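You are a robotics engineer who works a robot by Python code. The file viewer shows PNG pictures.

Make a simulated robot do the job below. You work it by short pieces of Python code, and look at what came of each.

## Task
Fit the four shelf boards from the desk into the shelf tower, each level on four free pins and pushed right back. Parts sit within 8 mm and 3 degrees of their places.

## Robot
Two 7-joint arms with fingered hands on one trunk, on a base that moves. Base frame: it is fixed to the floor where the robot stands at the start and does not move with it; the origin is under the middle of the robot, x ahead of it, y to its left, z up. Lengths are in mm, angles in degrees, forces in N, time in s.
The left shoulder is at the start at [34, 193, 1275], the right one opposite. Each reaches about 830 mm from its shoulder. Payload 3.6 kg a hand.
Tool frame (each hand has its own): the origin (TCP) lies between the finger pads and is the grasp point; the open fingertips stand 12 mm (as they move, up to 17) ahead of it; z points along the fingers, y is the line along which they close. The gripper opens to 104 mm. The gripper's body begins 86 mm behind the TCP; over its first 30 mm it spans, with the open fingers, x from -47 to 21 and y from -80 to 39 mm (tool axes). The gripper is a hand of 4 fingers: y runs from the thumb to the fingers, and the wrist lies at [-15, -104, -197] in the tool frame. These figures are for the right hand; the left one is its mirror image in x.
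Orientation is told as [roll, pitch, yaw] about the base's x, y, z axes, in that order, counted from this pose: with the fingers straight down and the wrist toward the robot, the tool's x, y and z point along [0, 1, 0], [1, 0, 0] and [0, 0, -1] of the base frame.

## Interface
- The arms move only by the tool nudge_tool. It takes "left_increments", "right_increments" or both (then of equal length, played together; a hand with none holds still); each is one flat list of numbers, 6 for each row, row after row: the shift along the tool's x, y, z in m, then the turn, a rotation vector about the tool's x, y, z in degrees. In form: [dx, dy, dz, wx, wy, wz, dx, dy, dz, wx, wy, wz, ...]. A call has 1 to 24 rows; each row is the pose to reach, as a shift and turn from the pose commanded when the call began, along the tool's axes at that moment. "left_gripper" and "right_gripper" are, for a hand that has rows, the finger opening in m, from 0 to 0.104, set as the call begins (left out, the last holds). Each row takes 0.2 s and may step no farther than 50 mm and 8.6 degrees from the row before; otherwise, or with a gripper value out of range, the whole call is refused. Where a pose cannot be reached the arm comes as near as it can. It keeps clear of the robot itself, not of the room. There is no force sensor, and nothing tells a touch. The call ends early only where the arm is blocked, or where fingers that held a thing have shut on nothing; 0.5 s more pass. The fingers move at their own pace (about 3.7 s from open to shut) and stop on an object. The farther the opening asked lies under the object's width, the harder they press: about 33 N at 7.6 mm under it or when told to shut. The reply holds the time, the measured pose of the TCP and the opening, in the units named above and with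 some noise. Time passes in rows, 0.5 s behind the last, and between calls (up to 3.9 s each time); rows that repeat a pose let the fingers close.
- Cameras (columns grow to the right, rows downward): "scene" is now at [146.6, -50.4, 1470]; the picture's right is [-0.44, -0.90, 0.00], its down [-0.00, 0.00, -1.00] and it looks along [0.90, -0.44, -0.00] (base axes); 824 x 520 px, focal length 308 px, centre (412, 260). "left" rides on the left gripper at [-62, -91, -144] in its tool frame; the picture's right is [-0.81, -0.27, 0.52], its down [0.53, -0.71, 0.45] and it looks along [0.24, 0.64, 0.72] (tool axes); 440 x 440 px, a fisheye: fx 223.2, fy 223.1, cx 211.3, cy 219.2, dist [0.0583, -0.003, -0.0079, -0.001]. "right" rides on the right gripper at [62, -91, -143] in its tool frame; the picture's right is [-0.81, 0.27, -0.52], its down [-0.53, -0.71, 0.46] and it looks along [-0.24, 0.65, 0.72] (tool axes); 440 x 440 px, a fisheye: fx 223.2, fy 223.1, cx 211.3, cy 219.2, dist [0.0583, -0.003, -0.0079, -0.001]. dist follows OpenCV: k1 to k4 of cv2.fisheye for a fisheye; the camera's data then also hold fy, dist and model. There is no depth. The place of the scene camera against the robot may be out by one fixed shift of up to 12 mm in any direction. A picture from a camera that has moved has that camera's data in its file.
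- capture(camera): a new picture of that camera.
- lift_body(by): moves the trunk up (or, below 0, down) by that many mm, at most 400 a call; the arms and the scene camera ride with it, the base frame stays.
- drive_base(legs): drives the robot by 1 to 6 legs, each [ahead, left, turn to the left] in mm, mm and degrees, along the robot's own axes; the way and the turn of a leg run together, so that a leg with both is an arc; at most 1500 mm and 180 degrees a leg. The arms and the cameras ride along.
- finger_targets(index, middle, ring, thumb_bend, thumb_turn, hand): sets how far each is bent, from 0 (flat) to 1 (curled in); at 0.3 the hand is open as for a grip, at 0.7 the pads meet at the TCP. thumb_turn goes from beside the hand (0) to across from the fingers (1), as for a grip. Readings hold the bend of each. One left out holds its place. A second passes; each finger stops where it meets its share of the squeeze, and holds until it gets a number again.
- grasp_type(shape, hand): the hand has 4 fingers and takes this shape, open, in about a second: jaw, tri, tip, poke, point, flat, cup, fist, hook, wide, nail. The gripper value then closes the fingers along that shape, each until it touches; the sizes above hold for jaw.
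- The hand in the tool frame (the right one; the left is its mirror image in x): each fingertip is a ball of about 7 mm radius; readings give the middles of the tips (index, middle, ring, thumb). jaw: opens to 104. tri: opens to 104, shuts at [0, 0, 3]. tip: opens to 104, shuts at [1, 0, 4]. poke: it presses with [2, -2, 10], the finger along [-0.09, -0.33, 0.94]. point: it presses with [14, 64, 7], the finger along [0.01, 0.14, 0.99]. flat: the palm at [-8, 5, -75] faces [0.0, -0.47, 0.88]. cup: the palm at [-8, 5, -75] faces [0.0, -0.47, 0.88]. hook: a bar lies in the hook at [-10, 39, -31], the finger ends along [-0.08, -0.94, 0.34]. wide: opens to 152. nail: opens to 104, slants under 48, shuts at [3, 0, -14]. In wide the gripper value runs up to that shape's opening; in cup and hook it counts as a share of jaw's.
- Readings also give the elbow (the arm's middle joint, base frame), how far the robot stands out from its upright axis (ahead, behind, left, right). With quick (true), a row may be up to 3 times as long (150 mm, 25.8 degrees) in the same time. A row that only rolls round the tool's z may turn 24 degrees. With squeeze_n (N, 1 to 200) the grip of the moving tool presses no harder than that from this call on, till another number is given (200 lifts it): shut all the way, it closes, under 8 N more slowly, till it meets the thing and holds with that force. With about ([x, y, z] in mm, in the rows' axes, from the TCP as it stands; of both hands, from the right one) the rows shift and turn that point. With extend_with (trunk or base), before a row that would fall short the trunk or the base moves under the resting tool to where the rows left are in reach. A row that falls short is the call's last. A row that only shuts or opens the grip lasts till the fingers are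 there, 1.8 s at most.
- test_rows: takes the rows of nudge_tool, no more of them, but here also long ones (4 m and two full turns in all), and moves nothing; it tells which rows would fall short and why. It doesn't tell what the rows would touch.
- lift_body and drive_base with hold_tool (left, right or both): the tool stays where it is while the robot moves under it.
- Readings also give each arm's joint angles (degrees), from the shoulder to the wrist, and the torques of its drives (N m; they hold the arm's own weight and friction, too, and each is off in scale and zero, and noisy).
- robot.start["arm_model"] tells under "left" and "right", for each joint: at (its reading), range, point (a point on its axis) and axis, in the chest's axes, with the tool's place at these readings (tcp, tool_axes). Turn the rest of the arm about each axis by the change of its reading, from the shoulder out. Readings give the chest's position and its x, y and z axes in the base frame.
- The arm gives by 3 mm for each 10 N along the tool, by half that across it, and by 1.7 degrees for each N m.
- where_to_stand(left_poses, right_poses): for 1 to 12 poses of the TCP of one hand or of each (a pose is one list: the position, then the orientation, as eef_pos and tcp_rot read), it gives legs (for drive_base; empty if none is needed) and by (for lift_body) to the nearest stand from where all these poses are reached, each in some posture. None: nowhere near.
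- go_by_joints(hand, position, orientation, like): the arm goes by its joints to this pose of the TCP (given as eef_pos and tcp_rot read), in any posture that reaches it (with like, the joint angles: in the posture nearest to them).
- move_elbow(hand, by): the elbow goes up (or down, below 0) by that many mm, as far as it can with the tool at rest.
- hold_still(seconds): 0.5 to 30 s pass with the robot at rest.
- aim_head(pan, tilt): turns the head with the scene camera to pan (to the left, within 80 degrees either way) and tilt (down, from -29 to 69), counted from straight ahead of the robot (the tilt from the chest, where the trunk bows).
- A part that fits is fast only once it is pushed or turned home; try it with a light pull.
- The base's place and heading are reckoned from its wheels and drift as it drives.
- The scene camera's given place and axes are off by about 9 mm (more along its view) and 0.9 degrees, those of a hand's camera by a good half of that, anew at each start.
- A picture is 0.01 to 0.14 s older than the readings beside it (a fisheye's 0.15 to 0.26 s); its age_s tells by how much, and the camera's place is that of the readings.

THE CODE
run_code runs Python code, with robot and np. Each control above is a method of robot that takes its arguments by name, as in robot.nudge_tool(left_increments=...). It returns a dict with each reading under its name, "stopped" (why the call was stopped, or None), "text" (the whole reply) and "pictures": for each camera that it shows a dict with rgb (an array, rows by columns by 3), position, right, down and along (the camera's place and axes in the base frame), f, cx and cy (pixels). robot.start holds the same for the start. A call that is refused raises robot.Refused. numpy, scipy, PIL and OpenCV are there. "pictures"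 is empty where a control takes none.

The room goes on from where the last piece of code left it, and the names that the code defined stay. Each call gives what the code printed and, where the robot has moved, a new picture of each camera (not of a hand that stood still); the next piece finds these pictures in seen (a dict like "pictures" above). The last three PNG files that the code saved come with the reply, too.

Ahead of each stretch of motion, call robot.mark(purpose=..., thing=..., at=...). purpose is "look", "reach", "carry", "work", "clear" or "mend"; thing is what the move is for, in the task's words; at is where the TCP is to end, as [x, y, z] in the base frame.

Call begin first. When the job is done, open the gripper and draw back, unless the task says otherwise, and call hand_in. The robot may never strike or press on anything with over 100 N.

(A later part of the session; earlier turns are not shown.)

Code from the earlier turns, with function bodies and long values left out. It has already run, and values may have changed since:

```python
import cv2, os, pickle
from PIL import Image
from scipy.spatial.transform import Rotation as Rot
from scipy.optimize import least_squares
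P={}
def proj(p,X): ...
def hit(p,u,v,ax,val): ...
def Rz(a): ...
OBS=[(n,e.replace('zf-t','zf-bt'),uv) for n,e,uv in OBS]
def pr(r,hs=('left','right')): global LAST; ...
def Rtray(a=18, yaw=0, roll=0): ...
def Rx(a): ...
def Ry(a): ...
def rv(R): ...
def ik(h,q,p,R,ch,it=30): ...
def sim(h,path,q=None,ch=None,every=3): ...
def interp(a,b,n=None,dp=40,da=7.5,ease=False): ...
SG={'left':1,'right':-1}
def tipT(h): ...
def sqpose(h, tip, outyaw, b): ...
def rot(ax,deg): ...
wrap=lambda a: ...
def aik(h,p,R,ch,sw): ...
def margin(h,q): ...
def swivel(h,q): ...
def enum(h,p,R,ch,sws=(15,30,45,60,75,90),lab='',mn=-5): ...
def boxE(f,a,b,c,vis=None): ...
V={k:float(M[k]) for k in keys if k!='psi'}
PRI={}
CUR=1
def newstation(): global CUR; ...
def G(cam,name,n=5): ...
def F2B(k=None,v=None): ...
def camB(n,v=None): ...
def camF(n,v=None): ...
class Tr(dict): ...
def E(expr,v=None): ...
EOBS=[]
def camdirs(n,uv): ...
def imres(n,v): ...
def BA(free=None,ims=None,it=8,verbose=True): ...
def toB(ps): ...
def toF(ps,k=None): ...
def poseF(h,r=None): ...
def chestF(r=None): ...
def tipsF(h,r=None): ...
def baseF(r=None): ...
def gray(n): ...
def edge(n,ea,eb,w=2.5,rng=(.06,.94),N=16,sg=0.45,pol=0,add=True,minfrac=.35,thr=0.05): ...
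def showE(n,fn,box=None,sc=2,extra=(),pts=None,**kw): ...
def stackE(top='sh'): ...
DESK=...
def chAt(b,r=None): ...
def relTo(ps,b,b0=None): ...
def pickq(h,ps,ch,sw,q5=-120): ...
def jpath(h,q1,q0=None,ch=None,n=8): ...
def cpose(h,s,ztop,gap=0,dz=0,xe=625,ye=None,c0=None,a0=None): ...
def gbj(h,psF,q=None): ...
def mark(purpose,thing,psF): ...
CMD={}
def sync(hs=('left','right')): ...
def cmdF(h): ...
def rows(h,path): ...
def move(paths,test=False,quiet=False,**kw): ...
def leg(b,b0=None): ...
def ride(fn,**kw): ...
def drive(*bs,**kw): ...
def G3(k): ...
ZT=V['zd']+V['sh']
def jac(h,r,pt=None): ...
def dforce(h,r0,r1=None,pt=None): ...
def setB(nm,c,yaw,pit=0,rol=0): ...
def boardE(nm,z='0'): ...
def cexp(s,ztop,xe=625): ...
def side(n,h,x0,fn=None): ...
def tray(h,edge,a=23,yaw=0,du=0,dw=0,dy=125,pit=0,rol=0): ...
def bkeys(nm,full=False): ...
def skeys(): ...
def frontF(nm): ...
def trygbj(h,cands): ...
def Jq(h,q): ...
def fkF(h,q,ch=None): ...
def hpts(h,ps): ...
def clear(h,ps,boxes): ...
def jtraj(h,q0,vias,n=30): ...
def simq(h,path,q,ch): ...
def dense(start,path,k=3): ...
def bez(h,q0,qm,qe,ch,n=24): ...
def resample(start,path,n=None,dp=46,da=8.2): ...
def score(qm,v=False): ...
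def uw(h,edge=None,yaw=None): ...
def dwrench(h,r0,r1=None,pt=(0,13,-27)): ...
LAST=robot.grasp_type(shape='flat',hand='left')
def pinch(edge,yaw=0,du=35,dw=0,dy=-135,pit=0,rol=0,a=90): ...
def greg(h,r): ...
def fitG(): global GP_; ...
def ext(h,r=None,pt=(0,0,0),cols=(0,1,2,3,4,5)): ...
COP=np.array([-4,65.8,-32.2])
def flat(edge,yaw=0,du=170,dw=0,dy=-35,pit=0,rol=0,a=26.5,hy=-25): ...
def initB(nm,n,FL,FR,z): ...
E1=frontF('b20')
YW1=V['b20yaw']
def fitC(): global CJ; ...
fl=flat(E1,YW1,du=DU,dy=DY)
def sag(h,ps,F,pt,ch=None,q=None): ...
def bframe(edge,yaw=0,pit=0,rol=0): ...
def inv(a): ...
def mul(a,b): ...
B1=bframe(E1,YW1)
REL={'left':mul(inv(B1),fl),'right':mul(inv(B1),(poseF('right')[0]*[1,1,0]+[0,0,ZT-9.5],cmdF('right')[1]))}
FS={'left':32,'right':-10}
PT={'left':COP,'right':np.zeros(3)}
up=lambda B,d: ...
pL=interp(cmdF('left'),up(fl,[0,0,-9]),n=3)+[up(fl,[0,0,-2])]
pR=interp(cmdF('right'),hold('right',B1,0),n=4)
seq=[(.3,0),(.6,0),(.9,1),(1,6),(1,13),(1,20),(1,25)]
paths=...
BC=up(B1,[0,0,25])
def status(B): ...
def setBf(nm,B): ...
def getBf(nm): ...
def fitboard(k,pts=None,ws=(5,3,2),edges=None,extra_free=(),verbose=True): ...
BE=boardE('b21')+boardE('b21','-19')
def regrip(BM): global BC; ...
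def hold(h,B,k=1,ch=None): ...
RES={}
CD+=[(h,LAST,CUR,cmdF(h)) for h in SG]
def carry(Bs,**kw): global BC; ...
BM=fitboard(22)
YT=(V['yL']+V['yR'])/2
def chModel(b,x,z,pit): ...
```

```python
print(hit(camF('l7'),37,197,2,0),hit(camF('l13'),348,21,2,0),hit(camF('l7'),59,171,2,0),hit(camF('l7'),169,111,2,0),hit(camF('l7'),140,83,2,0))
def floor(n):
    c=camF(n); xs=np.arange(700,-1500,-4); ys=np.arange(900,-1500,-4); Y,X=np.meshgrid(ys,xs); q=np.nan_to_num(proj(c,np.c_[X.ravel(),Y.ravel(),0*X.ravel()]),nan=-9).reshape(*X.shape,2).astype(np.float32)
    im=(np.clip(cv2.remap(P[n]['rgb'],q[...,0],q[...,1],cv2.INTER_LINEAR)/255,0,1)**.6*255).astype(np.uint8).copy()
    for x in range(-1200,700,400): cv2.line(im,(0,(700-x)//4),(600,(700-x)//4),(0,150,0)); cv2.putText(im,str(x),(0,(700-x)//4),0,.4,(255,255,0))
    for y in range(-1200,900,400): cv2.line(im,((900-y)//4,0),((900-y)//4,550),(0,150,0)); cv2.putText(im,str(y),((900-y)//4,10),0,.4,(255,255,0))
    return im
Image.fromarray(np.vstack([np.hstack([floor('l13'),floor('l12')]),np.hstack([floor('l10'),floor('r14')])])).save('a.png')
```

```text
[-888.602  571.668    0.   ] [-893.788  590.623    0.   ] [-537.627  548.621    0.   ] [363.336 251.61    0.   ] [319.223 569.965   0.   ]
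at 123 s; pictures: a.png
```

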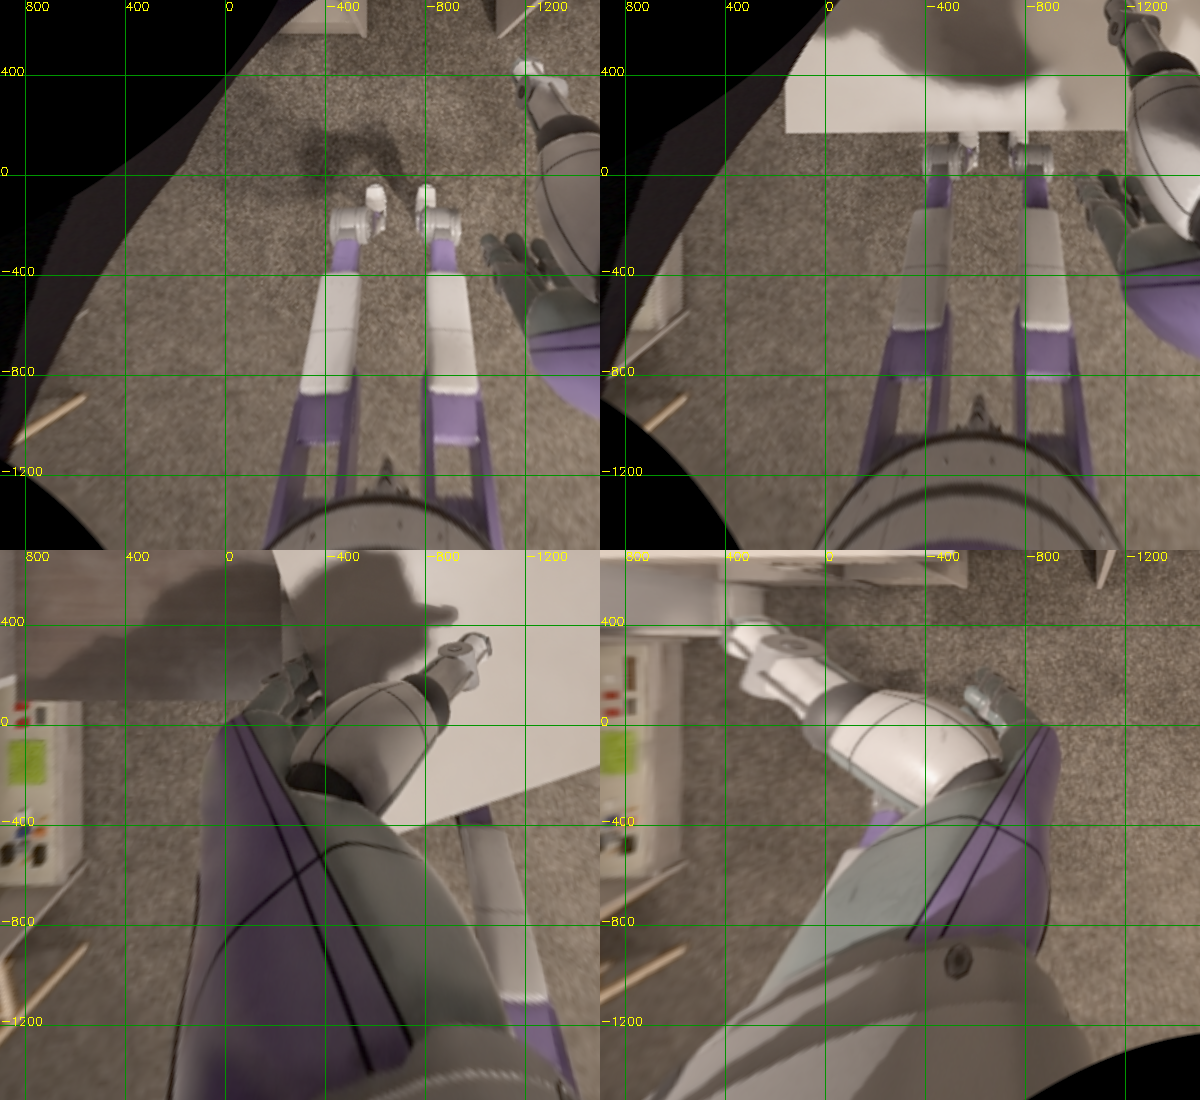

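```python
def estB():
    a,b=[mul(poseF(h),inv(REL[h])) for h in SG]; return b[0],b[1]
regrip(BM)
mark('carry','first shelf board',pinch([553,YT,V['z4']+22]))
drive(np.array([-435,-520,0]))
G3(23)
print([edge('s23',a,b,w=4) for a,b in DESK]); BA(free=skeys(),ims=['s23'])
setBf('b23',estB()); BM=fitboard(23); status(BM)
```

```text
resid {'left': ([0.4, -0.6, 0.1], [-0.5, -0.6, -0.1]), 'right': ([0.4, -0.7, -0.1], [0.0, -0.1, 0.2])}
legs [[-313.2, 185.9, -0.24]]
left [161.3, -538.0, 919.9] [-179.3, 23.6, -23.6] w 0.1 flat [0.0, 0.0, 0.0, 0.7, 0.0] [[-11.5, 96.9, -24.9], [11.3, 105.8, -19.4], [33.2, 98.2, -23.9], [-39.1, 58.3, -47.1]]
   q [55.2, 8.0, -57.8, 61.9, -130.5, -50.3, -24.7] tau [33.94, -11.61, 5.54, 20.74, -3.04, -8.19, -0.83] elb [-208.3, -307.3, 892.3]
right [85.8, -649.5, 864.2] [162.8, 86.6, -9.8] w 9.2 jaw [0.7, 0.69, 0.69, 0.62, 1.0] [[7.1, 8.3, 3.9], [-10.8, 9.6, 3.6], [-27.2, 10.1, 0.7], [0.5, -18.4, 2.7]]
   q [26.9, 25.9, -28.6, 127.9, -8.8, -65.0, -144.4] tau [2.72, 2.44, 0.87, 1.91, 0.79, -0.54, 0.04] elb [-332.9, -838.8, 877.4]
t 126.4 trunk [-398.0, 138.0] base [-429.0, -524.5, 1.7] chest [-373.8, -523.2, 1175.0] [0.8783, 0.0238, -0.4776] out [677.0, 260.0, 290.0, 389.0]
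[(7, 0.31), (16, 0.06), (16, -0.18), (16, 0.2), (14, 0.19), (16, -0.21), (16, -0.27)]
a4=1.21±0.2 tx4=-8.30±2.7 ty4=3.05±2.6
rms {'s23': 0.16}
[(23, -0.06), (24, 0.36), (24, -0.17), (21, 0.1), (24, -0.21), (24, -0.05), (24, -0.03)]
b23 front [  42.9 -518.2  874. ] ypr ['0.64±0.11', '-2.32±0.13', '-1.48±0.13'] corners {'FL': [40.9, -326.3, 869.0], 'FR': [44.8, -710.0, 879.0], 'RL': [475.7, -321.5, 886.7], 'RR': [479.6, -705.2, 896.6]}
left off [0.2 0.3 0.8] [0.3 0.6 0.2] F [-3.5  -6.01 33.91 -0.71  0.05  1.9 ] tips [[190.5, -50.2, -24.6], [189.9, -75.3, -24.0], [172.5, -91.2, -25.1], [162.4, -6.0, -26.9]]
right off [-0.1 -0.9 -0.9] [ 0.5  0.5 -0. ] F [ 0.63  0.56 -8.39  0.11  0.13  0.17] tips [[40.2, -142.9, -23.1], [38.2, -125.1, -24.2], [33.7, -109.0, -24.5], [37.9, -136.8, 3.6]]
at 126 s; pictures: scene, right, left
```

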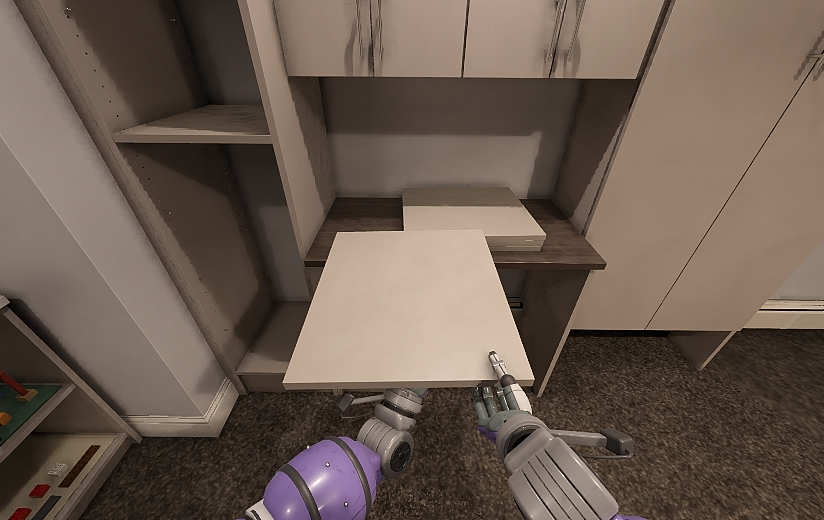

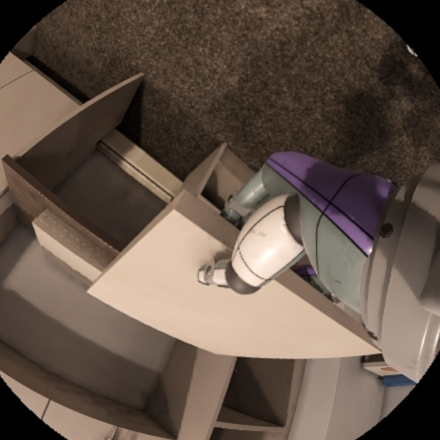

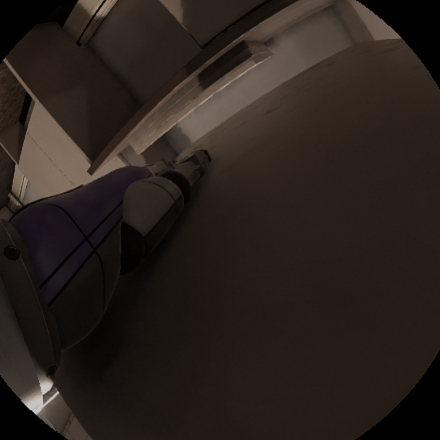

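```python
regrip(BM)
drive(np.array([-485,YT-30,0]))
G3(24)
TOW=[('xf,yR,700','xf,yR,1080'),('xf,yR,1120','xf,yR,1590'),('xf,yL,700','xf,yL,1080'),('xf,yL,1120','xf,yL,1590'),('xff,yR,zf-bt','xff,yL,zf-bt'),('xb,yL,1120','xb,yL,1590'),('xb,yR,1120','xb,yR,1590'),('xb,yL,700','xb,yL,1000'),('xb,yR,700','xb,yR,1000'),('xb,yR,zf','xb,yL,zf')]
print([edge('s24',a,b,w=3) for a,b in [DESK[0],DESK[6],DESK[3],DESK[4]]+TOW]); BA(free=skeys(),ims=['s24'])
def pins(z): return [[V[x],y,V[z]] for x in('xp1','xp2') for y in (V['yL']-5.5,V['yR']+5.5)]
ALLP=lambda: sum([pins(z) for z in('z1','z2','z3','z4')],[])
showE('s24','a.png',box=(250,0,650,300),sc=4,extra=TOW,pts=ALLP(),gam=.5,grid=20)
r=ride(robot.lift_body,by=130)
LAST=robot.aim_head(pan=0,tilt=5)
G3(25); setBf('b25',estB()); status(estB())
```

```text
resid {'left': ([0.4, -0.4, 0.2], [-0.5, -0.6, -0.0]), 'right': ([0.5, -0.7, -0.1], [0.0, -0.1, 0.2])}
legs [[-51.1, 509.3, -0.49]]
left [98.4, -24.1, 908.1] [179.8, 26.8, -24.5] w 0.1 flat [0.0, 0.0, 0.0, 0.7, 0.0] [[-11.9, 97.2, -25.0], [11.3, 105.8, -19.2], [31.9, 98.0, -25.0], [-39.3, 57.0, -46.9]]
   q [53.8, 8.7, -57.3, 63.6, -128.8, -47.3, -25.7] tau [31.4, -9.33, 5.37, 18.78, -2.76, -7.32, -1.28] elb [-278.3, 213.4, 889.2]
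right [25.0, -134.8, 867.7] [157.0, 86.8, -15.9] w 9.1 jaw [0.7, 0.69, 0.69, 0.6, 1.0] [[5.9, 9.1, 3.8], [-10.3, 10.2, 2.8], [-27.2, 10.1, 0.7], [1.4, -19.2, 2.8]]
   q [27.4, 26.0, -28.7, 128.1, -8.6, -65.8, -144.7] tau [4.49, 1.92, 1.66, 3.59, 0.27, 0.14, 0.1] elb [-394.2, -323.8, 876.1]
t 131.9 trunk [-398.0, 138.0] base [-490.4, -5.7, 1.4] chest [-436.1, -5.7, 1172.9] [0.8784, 0.0199, -0.4774] out [673.0, 260.0, 294.0, 389.0]
[(16, -0.62), (16, -0.6), (16, -0.59), (11, -0.4), (13, -1.06), (8, -1.26), (8, 0.26), (8, -0.7), (16, 1.15), (9, -0.93), (9, -0.86), (16, -0.74), (16, -0.85), (15, 0.74)]
a5=1.32±0.1 tx5=-4.73±1.2 ty5=4.11±1.1
rms {'s24': 0.36}
left [98.3, -24.9, 1023.3] [178.3, 29.7, -25.4] w 0.1 flat [0.0, 0.01, 0.0, 0.7, 0.0] [[-11.9, 97.2, -25.0], [10.8, 105.2, -19.3], [31.9, 98.0, -25.0], [-35.5, 58.6, -46.9]]
   q [48.6, 1.7, -72.8, 37.6, -117.4, -56.1, -14.5] tau [36.71, -9.54, 4.92, 13.01, -2.25, -8.17, -1.33] elb [-274.9, 171.6, 1070.4]
right [24.2, -135.5, 994.2] [146.5, 87.4, -26.7] w 10.3 jaw [0.69, 0.68, 0.68, 0.62, 1.0] [[2.3, 9.2, 2.8], [-10.2, 10.7, 3.1], [-27.2, 11.9, 1.4], [-1.3, -18.7, 2.5]]
   q [34.3, 39.7, -53.7, 115.6, -3.0, -64.2, -120.4] tau [9.54, 2.94, 4.41, 3.82, -0.26, 0.67, 0.1] elb [-346.0, -377.7, 1081.0]
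t 134.0 trunk [-528.0, 8.0] base [-490.5, -5.7, 1.4] chest [-497.8, -8.4, 1309.2] [0.9866, 0.0223, -0.1618] out [669.0, 260.0, 260.0, 449.0]
left off [ -1.9   2.3 -22.9] [1.2 5.1 0.1] F [-6.38 -2.06 32.09  0.48  0.72  1.64] tips [[181.1, -44.9, -54.1], [181.1, -70.2, -52.0], [164.1, -85.0, -54.6], [152.5, -4.8, -53.0]]
right off [ 0. -0.  0.] [ 0. -0. -0.] F [ 1.56  2.42 -4.6   0.08 -0.45 -0.29] tips [[38.6, -138.2, -24.0], [37.7, -125.7, -25.3], [34.4, -108.9, -26.3], [37.5, -135.0, 4.0]]
at 135 s; pictures: scene, right, left, a.png
```

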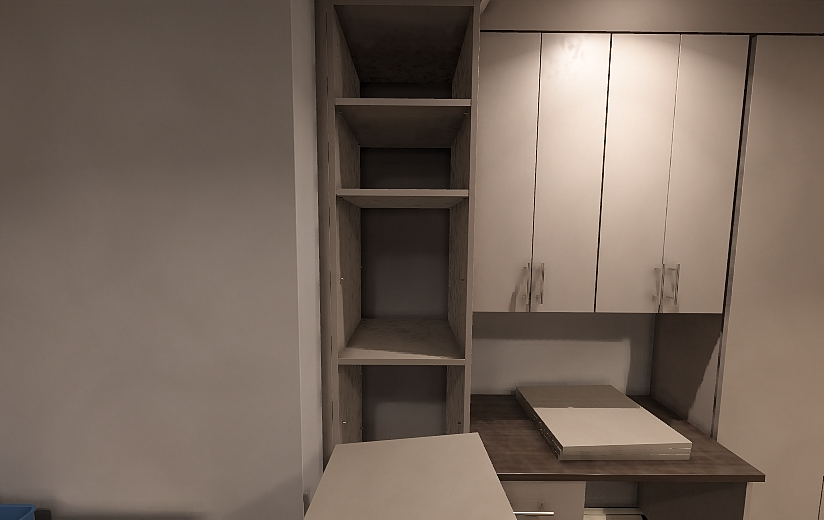

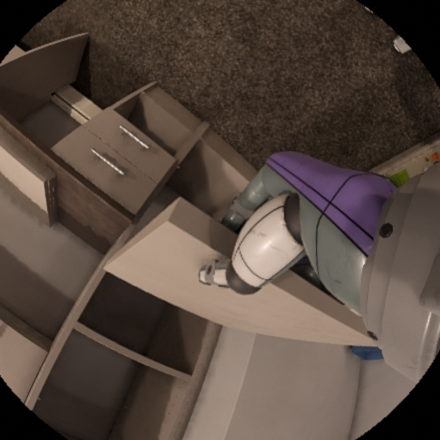

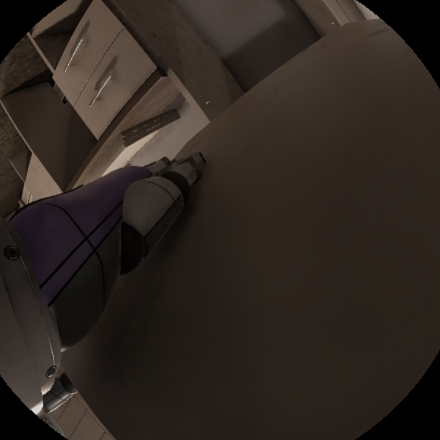

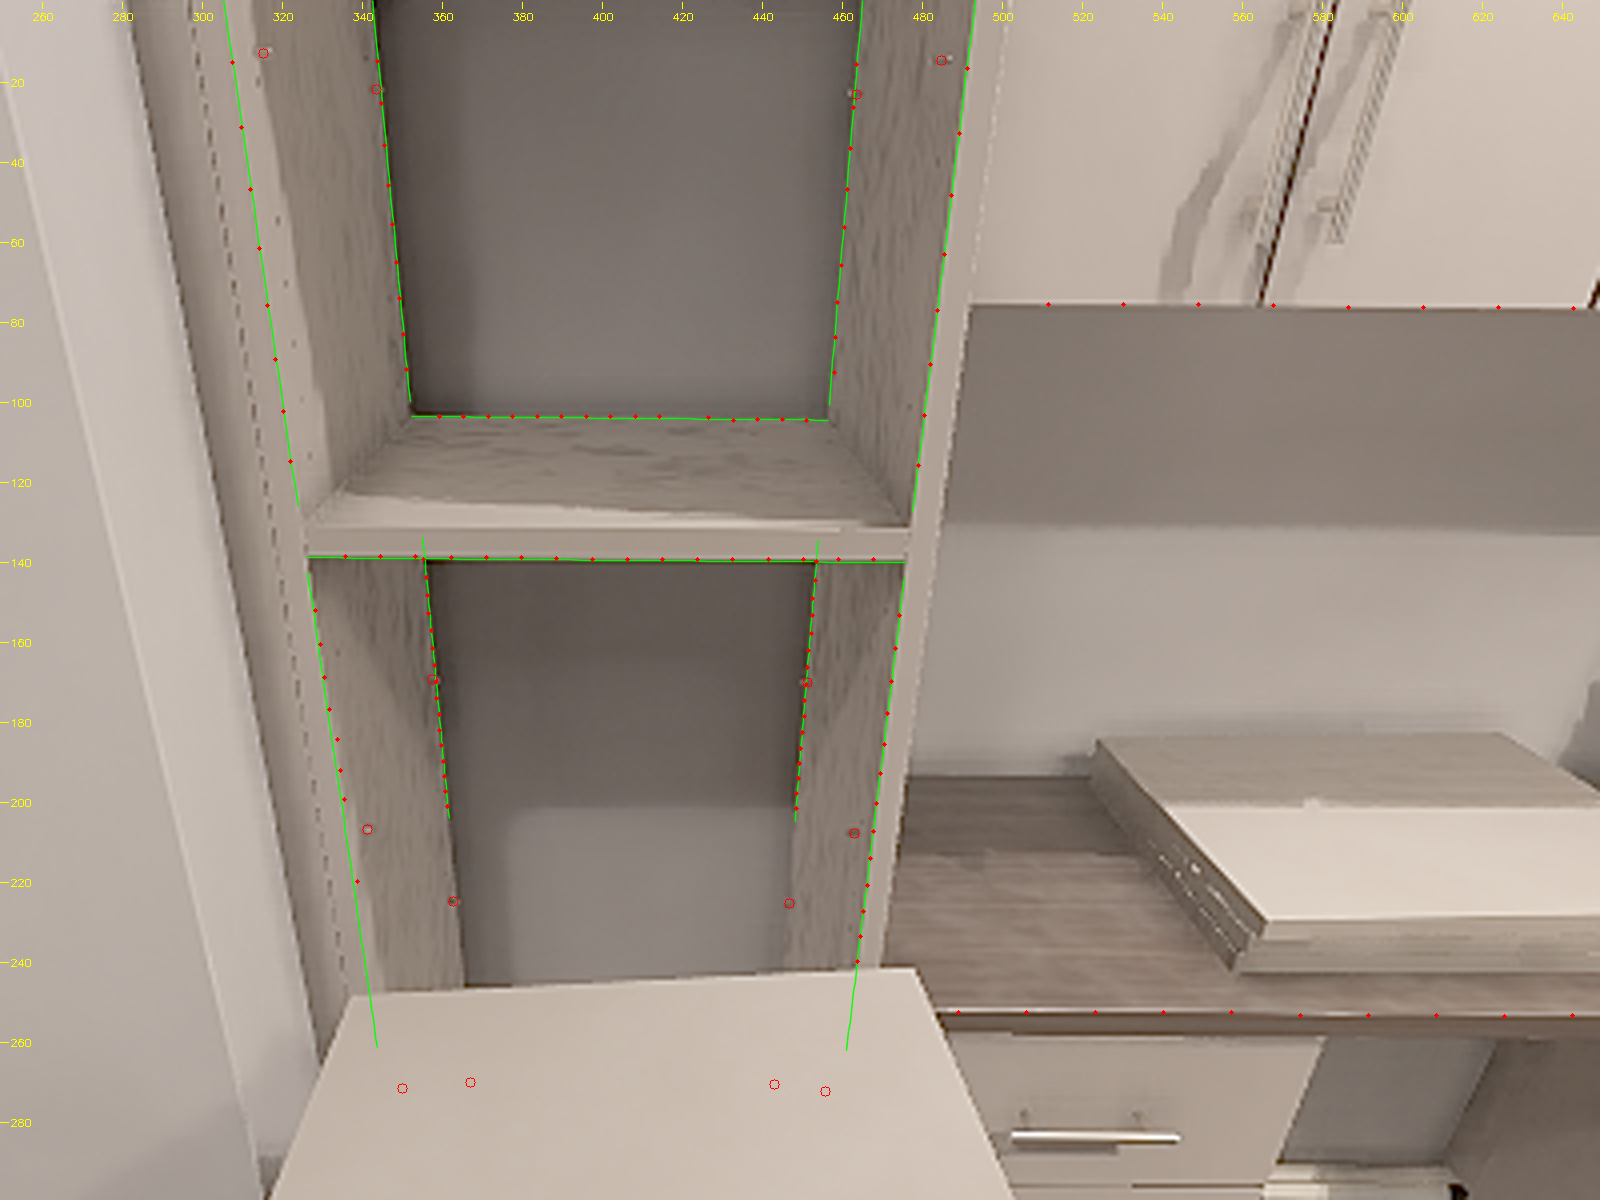

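```python
B_=estB(); setBf('b25',(B_[0],B_[1]@Ry(8)@Rx(-4)))
BM=fitboard(25,pts={('r','FR'):(176,200),('r','RR'):(105,268),('r','FL'):(375,341),('s','RL'):(335,445),('s','RR'):(478,432)},edges=[('s25',e) for e in boardE('b25')[1:]]+[('r25',e) for e in boardE('b25')])
status(BM); pr(LAST)
BE=boardE('b25')+boardE('b25','-19')
showE('l25','a.png',sc=2,extra=BE,gam=.45);showE('r25','b.png',sc=2,extra=BE)
```

```text
[(13, 0.21), (15, -0.8), (24, -0.74), (11, 0.39), (18, -0.2), (20, 0.43), (24, 0.13)]
b25 front [-26.6  -7.6 997.4] ypr ['0.74±0.15', '6.54±0.13', '-3.90±0.15'] corners {'FL': [-30.6, 183.9, 984.4], 'FR': [-22.6, -199.1, 1010.3], 'RL': [401.7, 189.5, 934.8], 'RR': [409.7, -193.5, 960.8]}
left off [ 9.2  3.  -0.5] [ 3.1 -2.9 -1. ] F [-6.38 -2.06 32.09  0.48  0.72  1.64] tips [[201.7, -44.4, -21.5], [201.0, -69.7, -20.2], [184.1, -84.0, -25.7], [174.0, -3.6, -22.8]]
right off [15.7  3.6  7. ] [ 2.  -8.  -0.9] F [ 1.56  2.42 -4.6   0.08 -0.45 -0.29] tips [[54.7, -135.2, -14.5], [54.2, -122.6, -15.5], [51.4, -105.8, -16.4], [49.8, -132.9, 13.1]]
left [99.6, -22.4, 1025.6] [178.5, 29.3, -25.1] w 96.1 flat [0.0, 0.0, 0.0, 0.7, 0.0] [[-11.6, 96.0, -25.5], [11.2, 104.3, -18.0], [31.9, 98.0, -25.0], [-35.5, 58.6, -46.9]]
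   q [48.8, 1.7, -72.8, 37.7, -117.4, -56.1, -14.5] tau [35.03, -9.19, 4.7, 13.0, -2.16, -7.69, -1.3] elb [-280.2, 170.9, 1070.5]
right [24.0, -135.8, 994.9] [149.2, 87.3, -24.0] w 10.2 jaw [0.69, 0.68, 0.68, 0.62, 1.0] [[2.3, 9.2, 2.8], [-10.2, 10.7, 3.1], [-27.2, 11.9, 1.4], [-1.3, -18.7, 2.5]]
   q [34.3, 39.8, -53.7, 115.6, -3.1, -64.1, -120.3] tau [9.37, 2.34, 3.97, 3.35, -0.21, 0.5, 0.11] elb [-346.0, -377.7, 1081.0]
t 135.4 trunk [-528.0, 8.0] base [-490.4, -5.7, 1.4] chest [-496.2, -7.0, 1308.8] [0.9869, 0.0223, -0.1597] out [670.0, 260.0, 260.0, 449.0]
at 135 s; pictures: a.png, b.png
```

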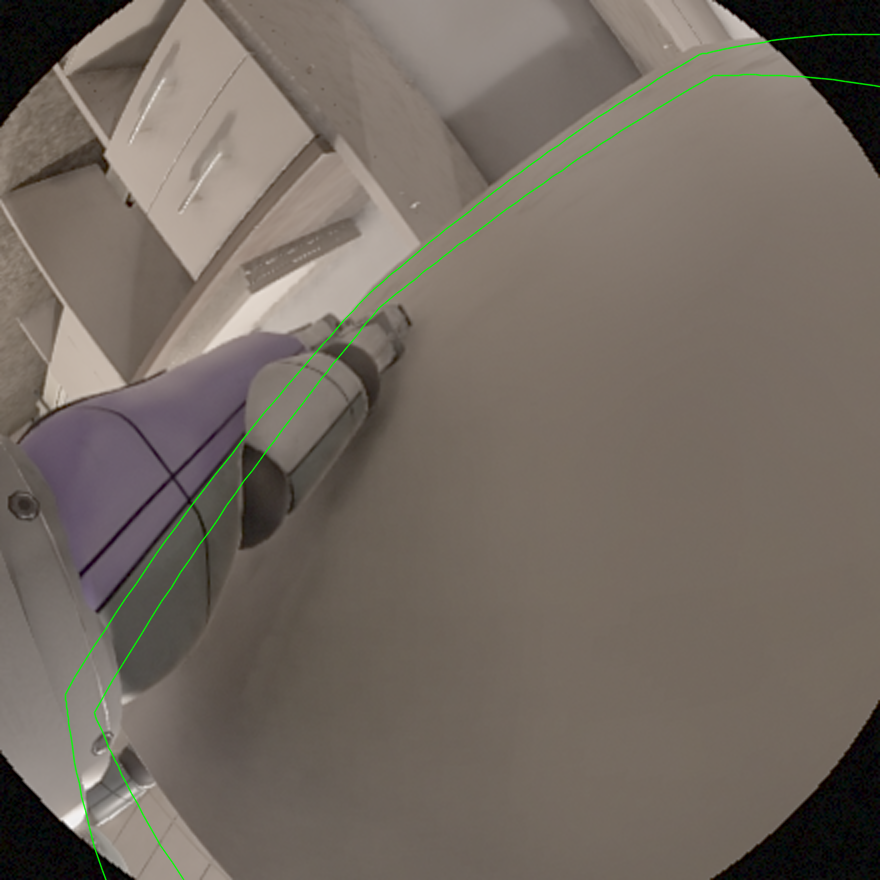

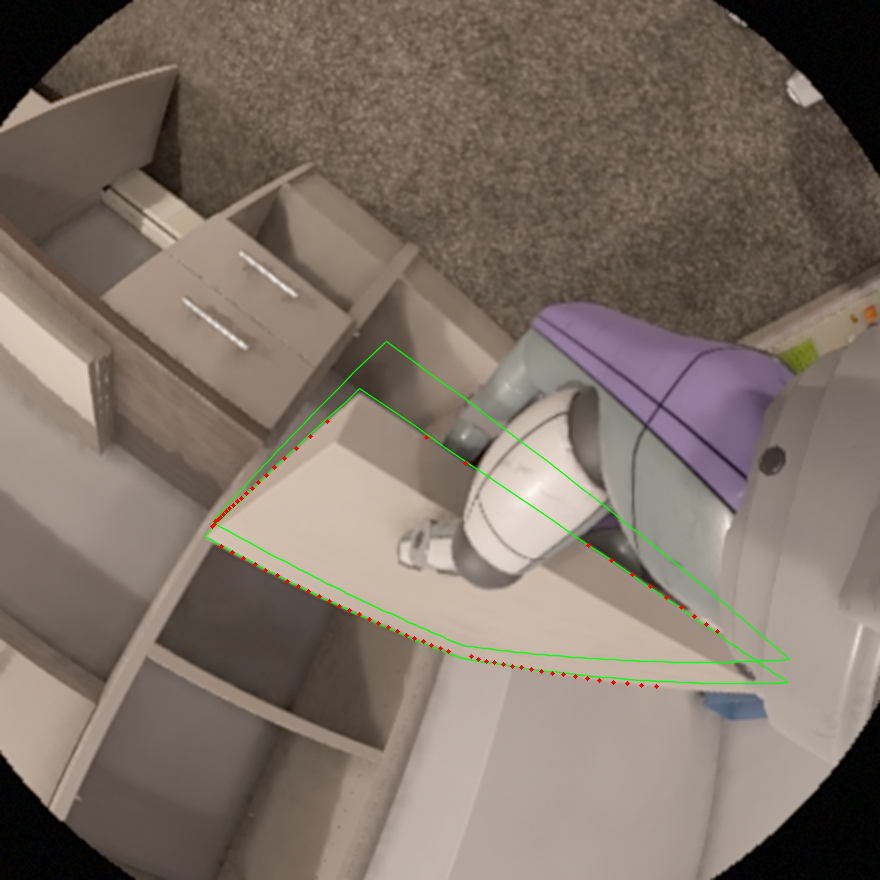

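```python
B_=estB(); setBf('b25',(B_[0],B_[1]@Ry(10)@Rx(-3)))
BM=fitboard(25,pts={('r','FR'):(168.5,221),('r','RR'):(105,268),('s','RL'):(335,445),('s','RR'):(478,432)},edges=[('s25',e) for e in boardE('b25')[1:]]+[('r25',e) for e in boardE('b25')])
status(BM)
sync()
BC=bframe(B_[0],0.5,2,-1.5)
r=carry(interp(BC,bframe([10,YT-20,1090]),n=7,ease=True))
```

```text
[(13, 0.2), (15, -0.75), (24, -0.7), (12, 0.46), (18, -0.3), (20, 0.43), (24, 0.14)]
b25 front [-26.7  -7.7 997.4] ypr ['0.76±0.15', '6.54±0.13', '-3.91±0.15'] corners {'FL': [-30.7, 183.8, 984.4], 'FR': [-22.7, -199.1, 1010.4], 'RL': [401.6, 189.5, 934.8], 'RR': [409.6, -193.4, 960.8]}
left off [ 9.3  3.  -0.5] [ 3.2 -2.8 -1. ] F [-6.38 -2.06 32.09  0.48  0.72  1.64] tips [[201.7, -44.4, -21.5], [201.0, -69.7, -20.3], [184.2, -84.0, -25.7], [174.1, -3.6, -22.8]]
right off [15.8  3.6  7. ] [ 2.  -8.  -0.9] F [ 1.56  2.42 -4.6   0.08 -0.45 -0.29] tips [[54.8, -135.1, -14.6], [54.3, -122.6, -15.5], [51.5, -105.7, -16.4], [49.8, -132.9, 13.1]]
left [115.6, -20.9, 1146.7] [-177.9, 24.1, -23.0] w 0.0 flat [0.0, 0.0, 0.0, 0.7, 0.0] [[-11.7, 97.1, -25.1], [10.0, 108.0, -22.7], [33.9, 100.1, -28.3], [-34.8, 58.4, -45.9]]
   q [52.5, 10.4, -66.0, 61.4, -111.4, -44.9, -30.0] tau [39.28, -9.39, 9.0, 18.33, -3.0, -7.85, -0.73] elb [-262.9, 220.6, 1088.5]
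right [44.0, -131.4, 1074.3] [-151.0, 88.5, 36.5] w 8.9 jaw [0.66, 0.67, 0.68, 0.6, 1.0] [[6.5, 10.7, 5.3], [-10.1, 10.7, 4.5], [-27.2, 11.9, 1.4], [1.7, -16.2, 2.1]]
   q [44.4, 40.3, -50.5, 120.9, 11.0, -73.1, -124.8] tau [7.2, 3.37, 2.67, 0.95, 0.72, -0.39, 0.15] elb [-312.9, -381.8, 1109.0]
t 137.3 trunk [-528.0, 8.0] base [-490.4, -5.7, 1.4] chest [-495.9, -7.0, 1308.7] [0.9869, 0.0223, -0.1601] out [696.0, 260.0, 300.0, 452.0]
   lag left [-5.3  0.2 -0.4] [1.4 0.7 0.3]
   lag right [ 1.1 -0.3  3.7] [ 0.1 -0.9  0.4]
left off [-7.   0.3 16.2] [-0.1 -2.4  0.5] F [-13.27  -3.2   36.24  -0.34   1.6    2.17] tips [[186.5, -49.2, -5.5], [187.2, -73.4, -8.4], [168.5, -90.9, -11.1], [156.7, -9.6, -7.9]]
right off [ 0.1 -0.9 -0.9] [ 0.1 -0.2  0.6] F [-0.65 -1.15 -9.18  0.25 -0.29  0.22] tips [[41.8, -142.9, -26.4], [39.2, -126.5, -26.2], [34.3, -109.8, -27.2], [37.5, -138.9, 0.5]]
at 137 s; pictures: scene, right, left
```

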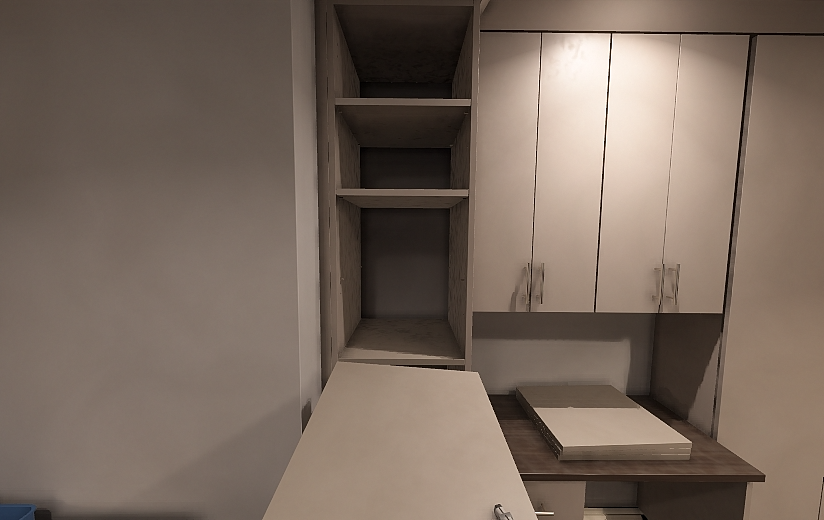

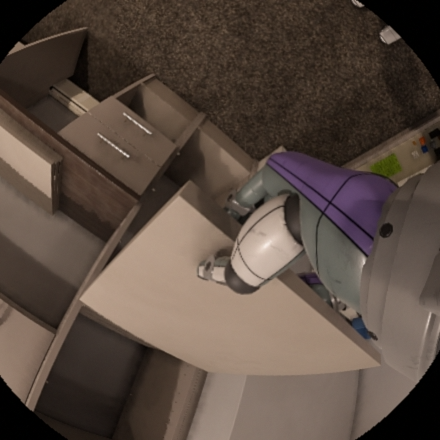

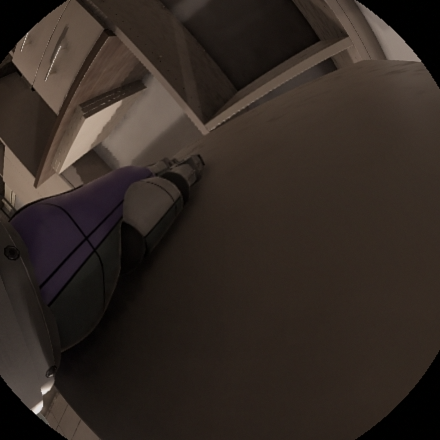

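```python
def cmdFromTorque(h,r=None):
    r=r or LAST; Jv,Jw=jac(h,r,np.zeros(3)); dq=CJ*(np.array(r[h+'_joint torques'])-greg(h,r)@GP_); m=poseF(h,r)
    return m[0]+Jv@dq,Rot.from_rotvec(Jw@dq).as_matrix()@m[1]
for h in SG:
    c=cmdFromTorque(h); print(h,c[0]-poseF(h)[0]); CMD[h]=toB(c)
def ptfit(k,pts):
    nm=f'b{k}'; ks=bkeys(nm,True); x0=np.array([V[q] for q in ks]); cn=dict(FL='-sw/2,sd/2,0',FR='-sw/2,-sd/2,0',RL='sw/2,sd/2,0',RR='sw/2,-sd/2,0'); cams={im:camF(im+str(k)) for im,c in pts}
    def f(x):
        V.update(zip(ks,x)); return np.concatenate([proj(cams[im],E(f"B('{nm}',{cn[c]})"))[0]-uv for (im,c),uv in pts.items()]+[(x-x0)/[50,50,50,20,20,20]])
    s_=least_squares(f,x0); f(s_.x)
G3(26); B_=estB(); setBf('b26',(B_[0],B_[1]@Ry(-5)@Rx(3)))
ptfit(26,{('r','FR'):(187,192),('r','RR'):(81,297),('r','FL'):(381,365),('s','RL'):(338,362),('s','RR'):(478,372)})
BM=fitboard(26,ws=(3,2),edges=[('s26',e) for e in boardE('b26')[1:]]+[('r26',e) for e in boardE('b26')]); status(BM)
ZI=V['z4']+3+19+22
Bs=interp(BC,bframe([85,YT,ZI]),n=16,ease=True)
move({h:[hold(h,B) for B in Bs] for h in SG},test=True)
for h in SG: sim(h,[hold(h,B) for B in Bs],ch=chestF(),every=5)
```

```text
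left [-3.484 -0.622 16.651]
right [-1.413  0.101 -4.331]
[(24, 0.06), (23, -0.2), (24, 0.1), (21, -0.09), (24, -0.03), (20, 0.62), (24, -0.15)]
b26 front [   8.6   -2.8 1094.8] ypr ['0.28±0.14', '-4.87±0.12', '4.93±0.16'] corners {'FL': [6.3, 188.4, 1111.2], 'FR': [11.0, -194.0, 1078.3], 'RL': [439.9, 190.6, 1148.1], 'RR': [444.6, -191.9, 1115.2]}
left off [-2.1  6.5  4.3] [-5.   2.4 -0.1] F [-13.27  -3.2   36.24  -0.34   1.6    2.17] tips [[186.1, -48.8, -22.0], [186.4, -73.2, -22.9], [167.5, -90.7, -22.5], [156.4, -9.2, -25.3]]
right off [-1.3  0.5  2.9] [-4.9  4.6  0.1] F [-0.65 -1.15 -9.18  0.25 -0.29  0.22] tips [[39.7, -142.2, -22.5], [37.2, -125.8, -23.5], [32.3, -109.2, -25.6], [37.7, -135.8, 4.2]]
every row is in reach
left fingertips at the last pose, as now bent (base frame): [[266.0, -19.0, 1385.0], [267.0, -43.0, 1382.0], [249.0, -60.0, 1380.0], [236.0, 21.0, 1382.0]]
right fingertips at the last pose, as now bent (base frame): [[119.0, -116.0, 1366.0], [116.0, -98.0, 1366.0], [110.0, -82.0, 1366.0], [115.0, -111.0, 1393.0]]
left 0 [  53.   10.  -66.   60. -112.  -46.  -28.] err 0 0 elb [-245.  218. 1090.] wr [ -36.   35. 1010.]
left 5 [  57.   12.  -58.   71. -103.  -33.  -40.] err 0 0 elb [-231.  234. 1109.] wr [ -14.   42. 1102.]
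left 10 [ 65.   9. -44.  75. -76. -16. -69.] err 0 0 elb [-201.  221. 1149.] wr [  17.   53. 1239.]
left 15 [ 77.  10. -47.  71. -56. -16. -80.] err 0 0 elb [-177.  226. 1204.] wr [  34.   58. 1308.]
right 0 [  45.   40.  -51.  121.   12.  -74. -125.] err 0 0 elb [-310. -376. 1110.] wr [-153. -142. 1177.]
right 5 [  57.   37.  -46.  121.   23.  -85. -130.] err 0 0 elb [-262. -361. 1145.] wr [-130. -136. 1269.]
right 10 [  77.   28.  -42.  109.   35.  -96. -136.] err 0 0 elb [-200. -324. 1220.] wr [ -95. -127. 1405.]
right 15 [  88.   24.  -40.   99.   38.  -99. -141.] err 0 0 elb [-179. -300. 1270.] wr [ -78. -122. 1475.]
at 137 s; pictures: scene
```

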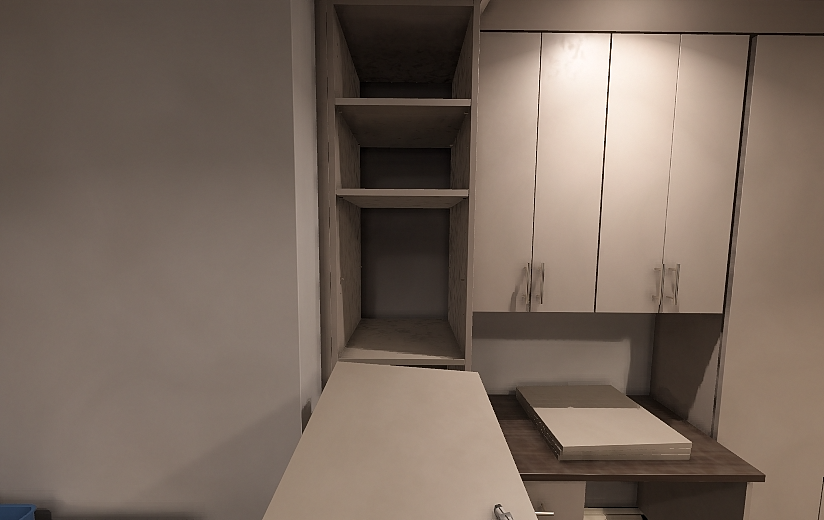

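```python
def blend(h,path,n=5):
    """start from the present command and fade its offset out over n rows"""
    c=cmdF(h); h0=hold(h,BC); dp=c[0]-h0[0]; dr=rv(c[1]@h0[1].T); o=[]
    for i,(p,R) in enumerate(path):
        f=max(0,1-(i+1)/min(n,len(path))); o.append((p+dp*f,Rot.from_rotvec(dr*f).as_matrix()@R))
    return o
def carry(Bs,**kw):
    global BC
    r=move({h:blend(h,[hold(h,B) for B in Bs]) for h in SG},**kw)
    if r: BC=Bs[-1]; status(BC)
    return r
r=carry(Bs)
G3(27)
TOWU=[('xf,yR,1400','xf,yR,1590'),('xf,yR,1630','xf,yR,1850'),('xf,yL,1400','xf,yL,1590'),('xf,yL,1630','xf,yL,1850'),('xb,yL,1400','xb,yL,1590'),('xb,yR,1400','xb,yR,1590'),('xs0,yL,zs','xs0,yR,zs'),('xs0,yL,zs+bt','xs0,yR,zs+bt'),('xs1,yL,zs','xs1,yR,zs')]
for n in ['s25','s26']: print([edge(n,a,b,w=2.5) for a,b in TOWU+[TOW[9],DESK[6],DESK[3]]])
print([edge('s27',a,b,w=2.5) for a,b in TOWU]); BA(free=skeys(),ims=['s24','s25','s26','s27'])
setBf('b27',BC); BE=boardE('b27')
showE('s27','a.png',box=(220,150,620,420),sc=4,extra=TOWU+BE,pts=ALLP(),gam=.5,grid=20)
showE('r27','b.png',sc=2.5,extra=BE+TOWU+TOW,pts=ALLP(),grid=20);showE('l27','c.png',sc=2.5,extra=boardE('b27','-19')+TOW,pts=ALLP(),gam=.45,grid=20)
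```

```text
left [195.8, 1.0, 1426.8] [-179.5, 26.3, -24.8] w 0.0 flat [0.0, 0.0, 0.0, 0.71, 0.0] [[-11.2, 95.9, -25.1], [10.8, 106.9, -20.2], [33.4, 97.7, -22.6], [-34.8, 59.4, -46.6]]
   q [77.3, 12.4, -52.0, 71.0, -54.5, -17.6, -76.6] tau [46.06, -0.27, 12.33, 12.19, -2.47, -2.96, -1.15] elb [-188.9, 236.1, 1207.3]
right [118.0, -109.9, 1376.0] [-139.5, 88.8, 47.5] w 10.0 jaw [0.69, 0.68, 0.67, 0.62, 1.0] [[6.7, 8.7, 4.3], [-11.0, 9.6, 4.0], [-27.2, 11.9, 1.4], [-0.3, -17.4, 1.7]]
   q [88.6, 23.5, -40.4, 98.5, 38.5, -99.2, -140.5] tau [13.48, 1.45, 3.49, 0.22, 0.42, -1.18, 0.22] elb [-178.0, -298.7, 1274.4]
t 141.0 trunk [-528.0, 8.0] base [-490.4, -5.7, 1.4] chest [-495.9, -7.1, 1308.9] [0.9869, 0.0223, -0.1595] out [772.0, 260.0, 315.0, 375.0]
   lag left [  3.2  -0.5 -19.5] [ 0.3  2.4 -0.8]
   lag right [-0.6 -0.8  4. ] [ 0.2 -0.4 -0.1]
left off [-1.3  0.4 -4.6] [-0.5  0.2 -0.6] F [-6.34 -2.67 35.74  1.28  4.31  3.07] tips [[187.7, -51.0, -29.1], [188.7, -76.1, -29.7], [170.3, -92.2, -28.0], [160.3, -11.1, -32.0]]
right off [-0.4 -1.1 -0.2] [0.1 0.2 0.1] F [-7.74 -3.64 -8.45  0.23 -0.46  0.26] tips [[40.1, -143.5, -23.7], [38.1, -125.9, -24.3], [33.9, -110.0, -26.5], [36.5, -137.2, 2.5]]
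[(16, 0.53), (16, 0.52), (14, 0.47), (14, 0.67), (16, 0.29), (16, 0.32), (16, 0.24), (16, 0.28), (16, 0.14), (8, 1.93), (16, 0.15), (16, -0.42)]
[(16, 0.25), (16, 0.28), (8, 0.37), (13, 0.49), (16, 0.11), (16, 0.1), (16, -0.2), (16, -0.14), (16, -0.22), (8, 2.34), (16, -0.24), (16, -0.37)]
[(16, -0.05), (16, 0.01), (6, 0.37), (13, 0.26), (16, -0.16), (16, -0.13), (16, 0.03), (16, 0.07), (16, -0.03)]
a5=1.29±0.0 tx5=-3.44±0.6 ty5=4.66±0.5
rms {'s24': 0.37, 's25': 0.63, 's26': 0.63, 's27': 0.25}
at 141 s; pictures: scene, right, left, a.png, b.png, c.png
```

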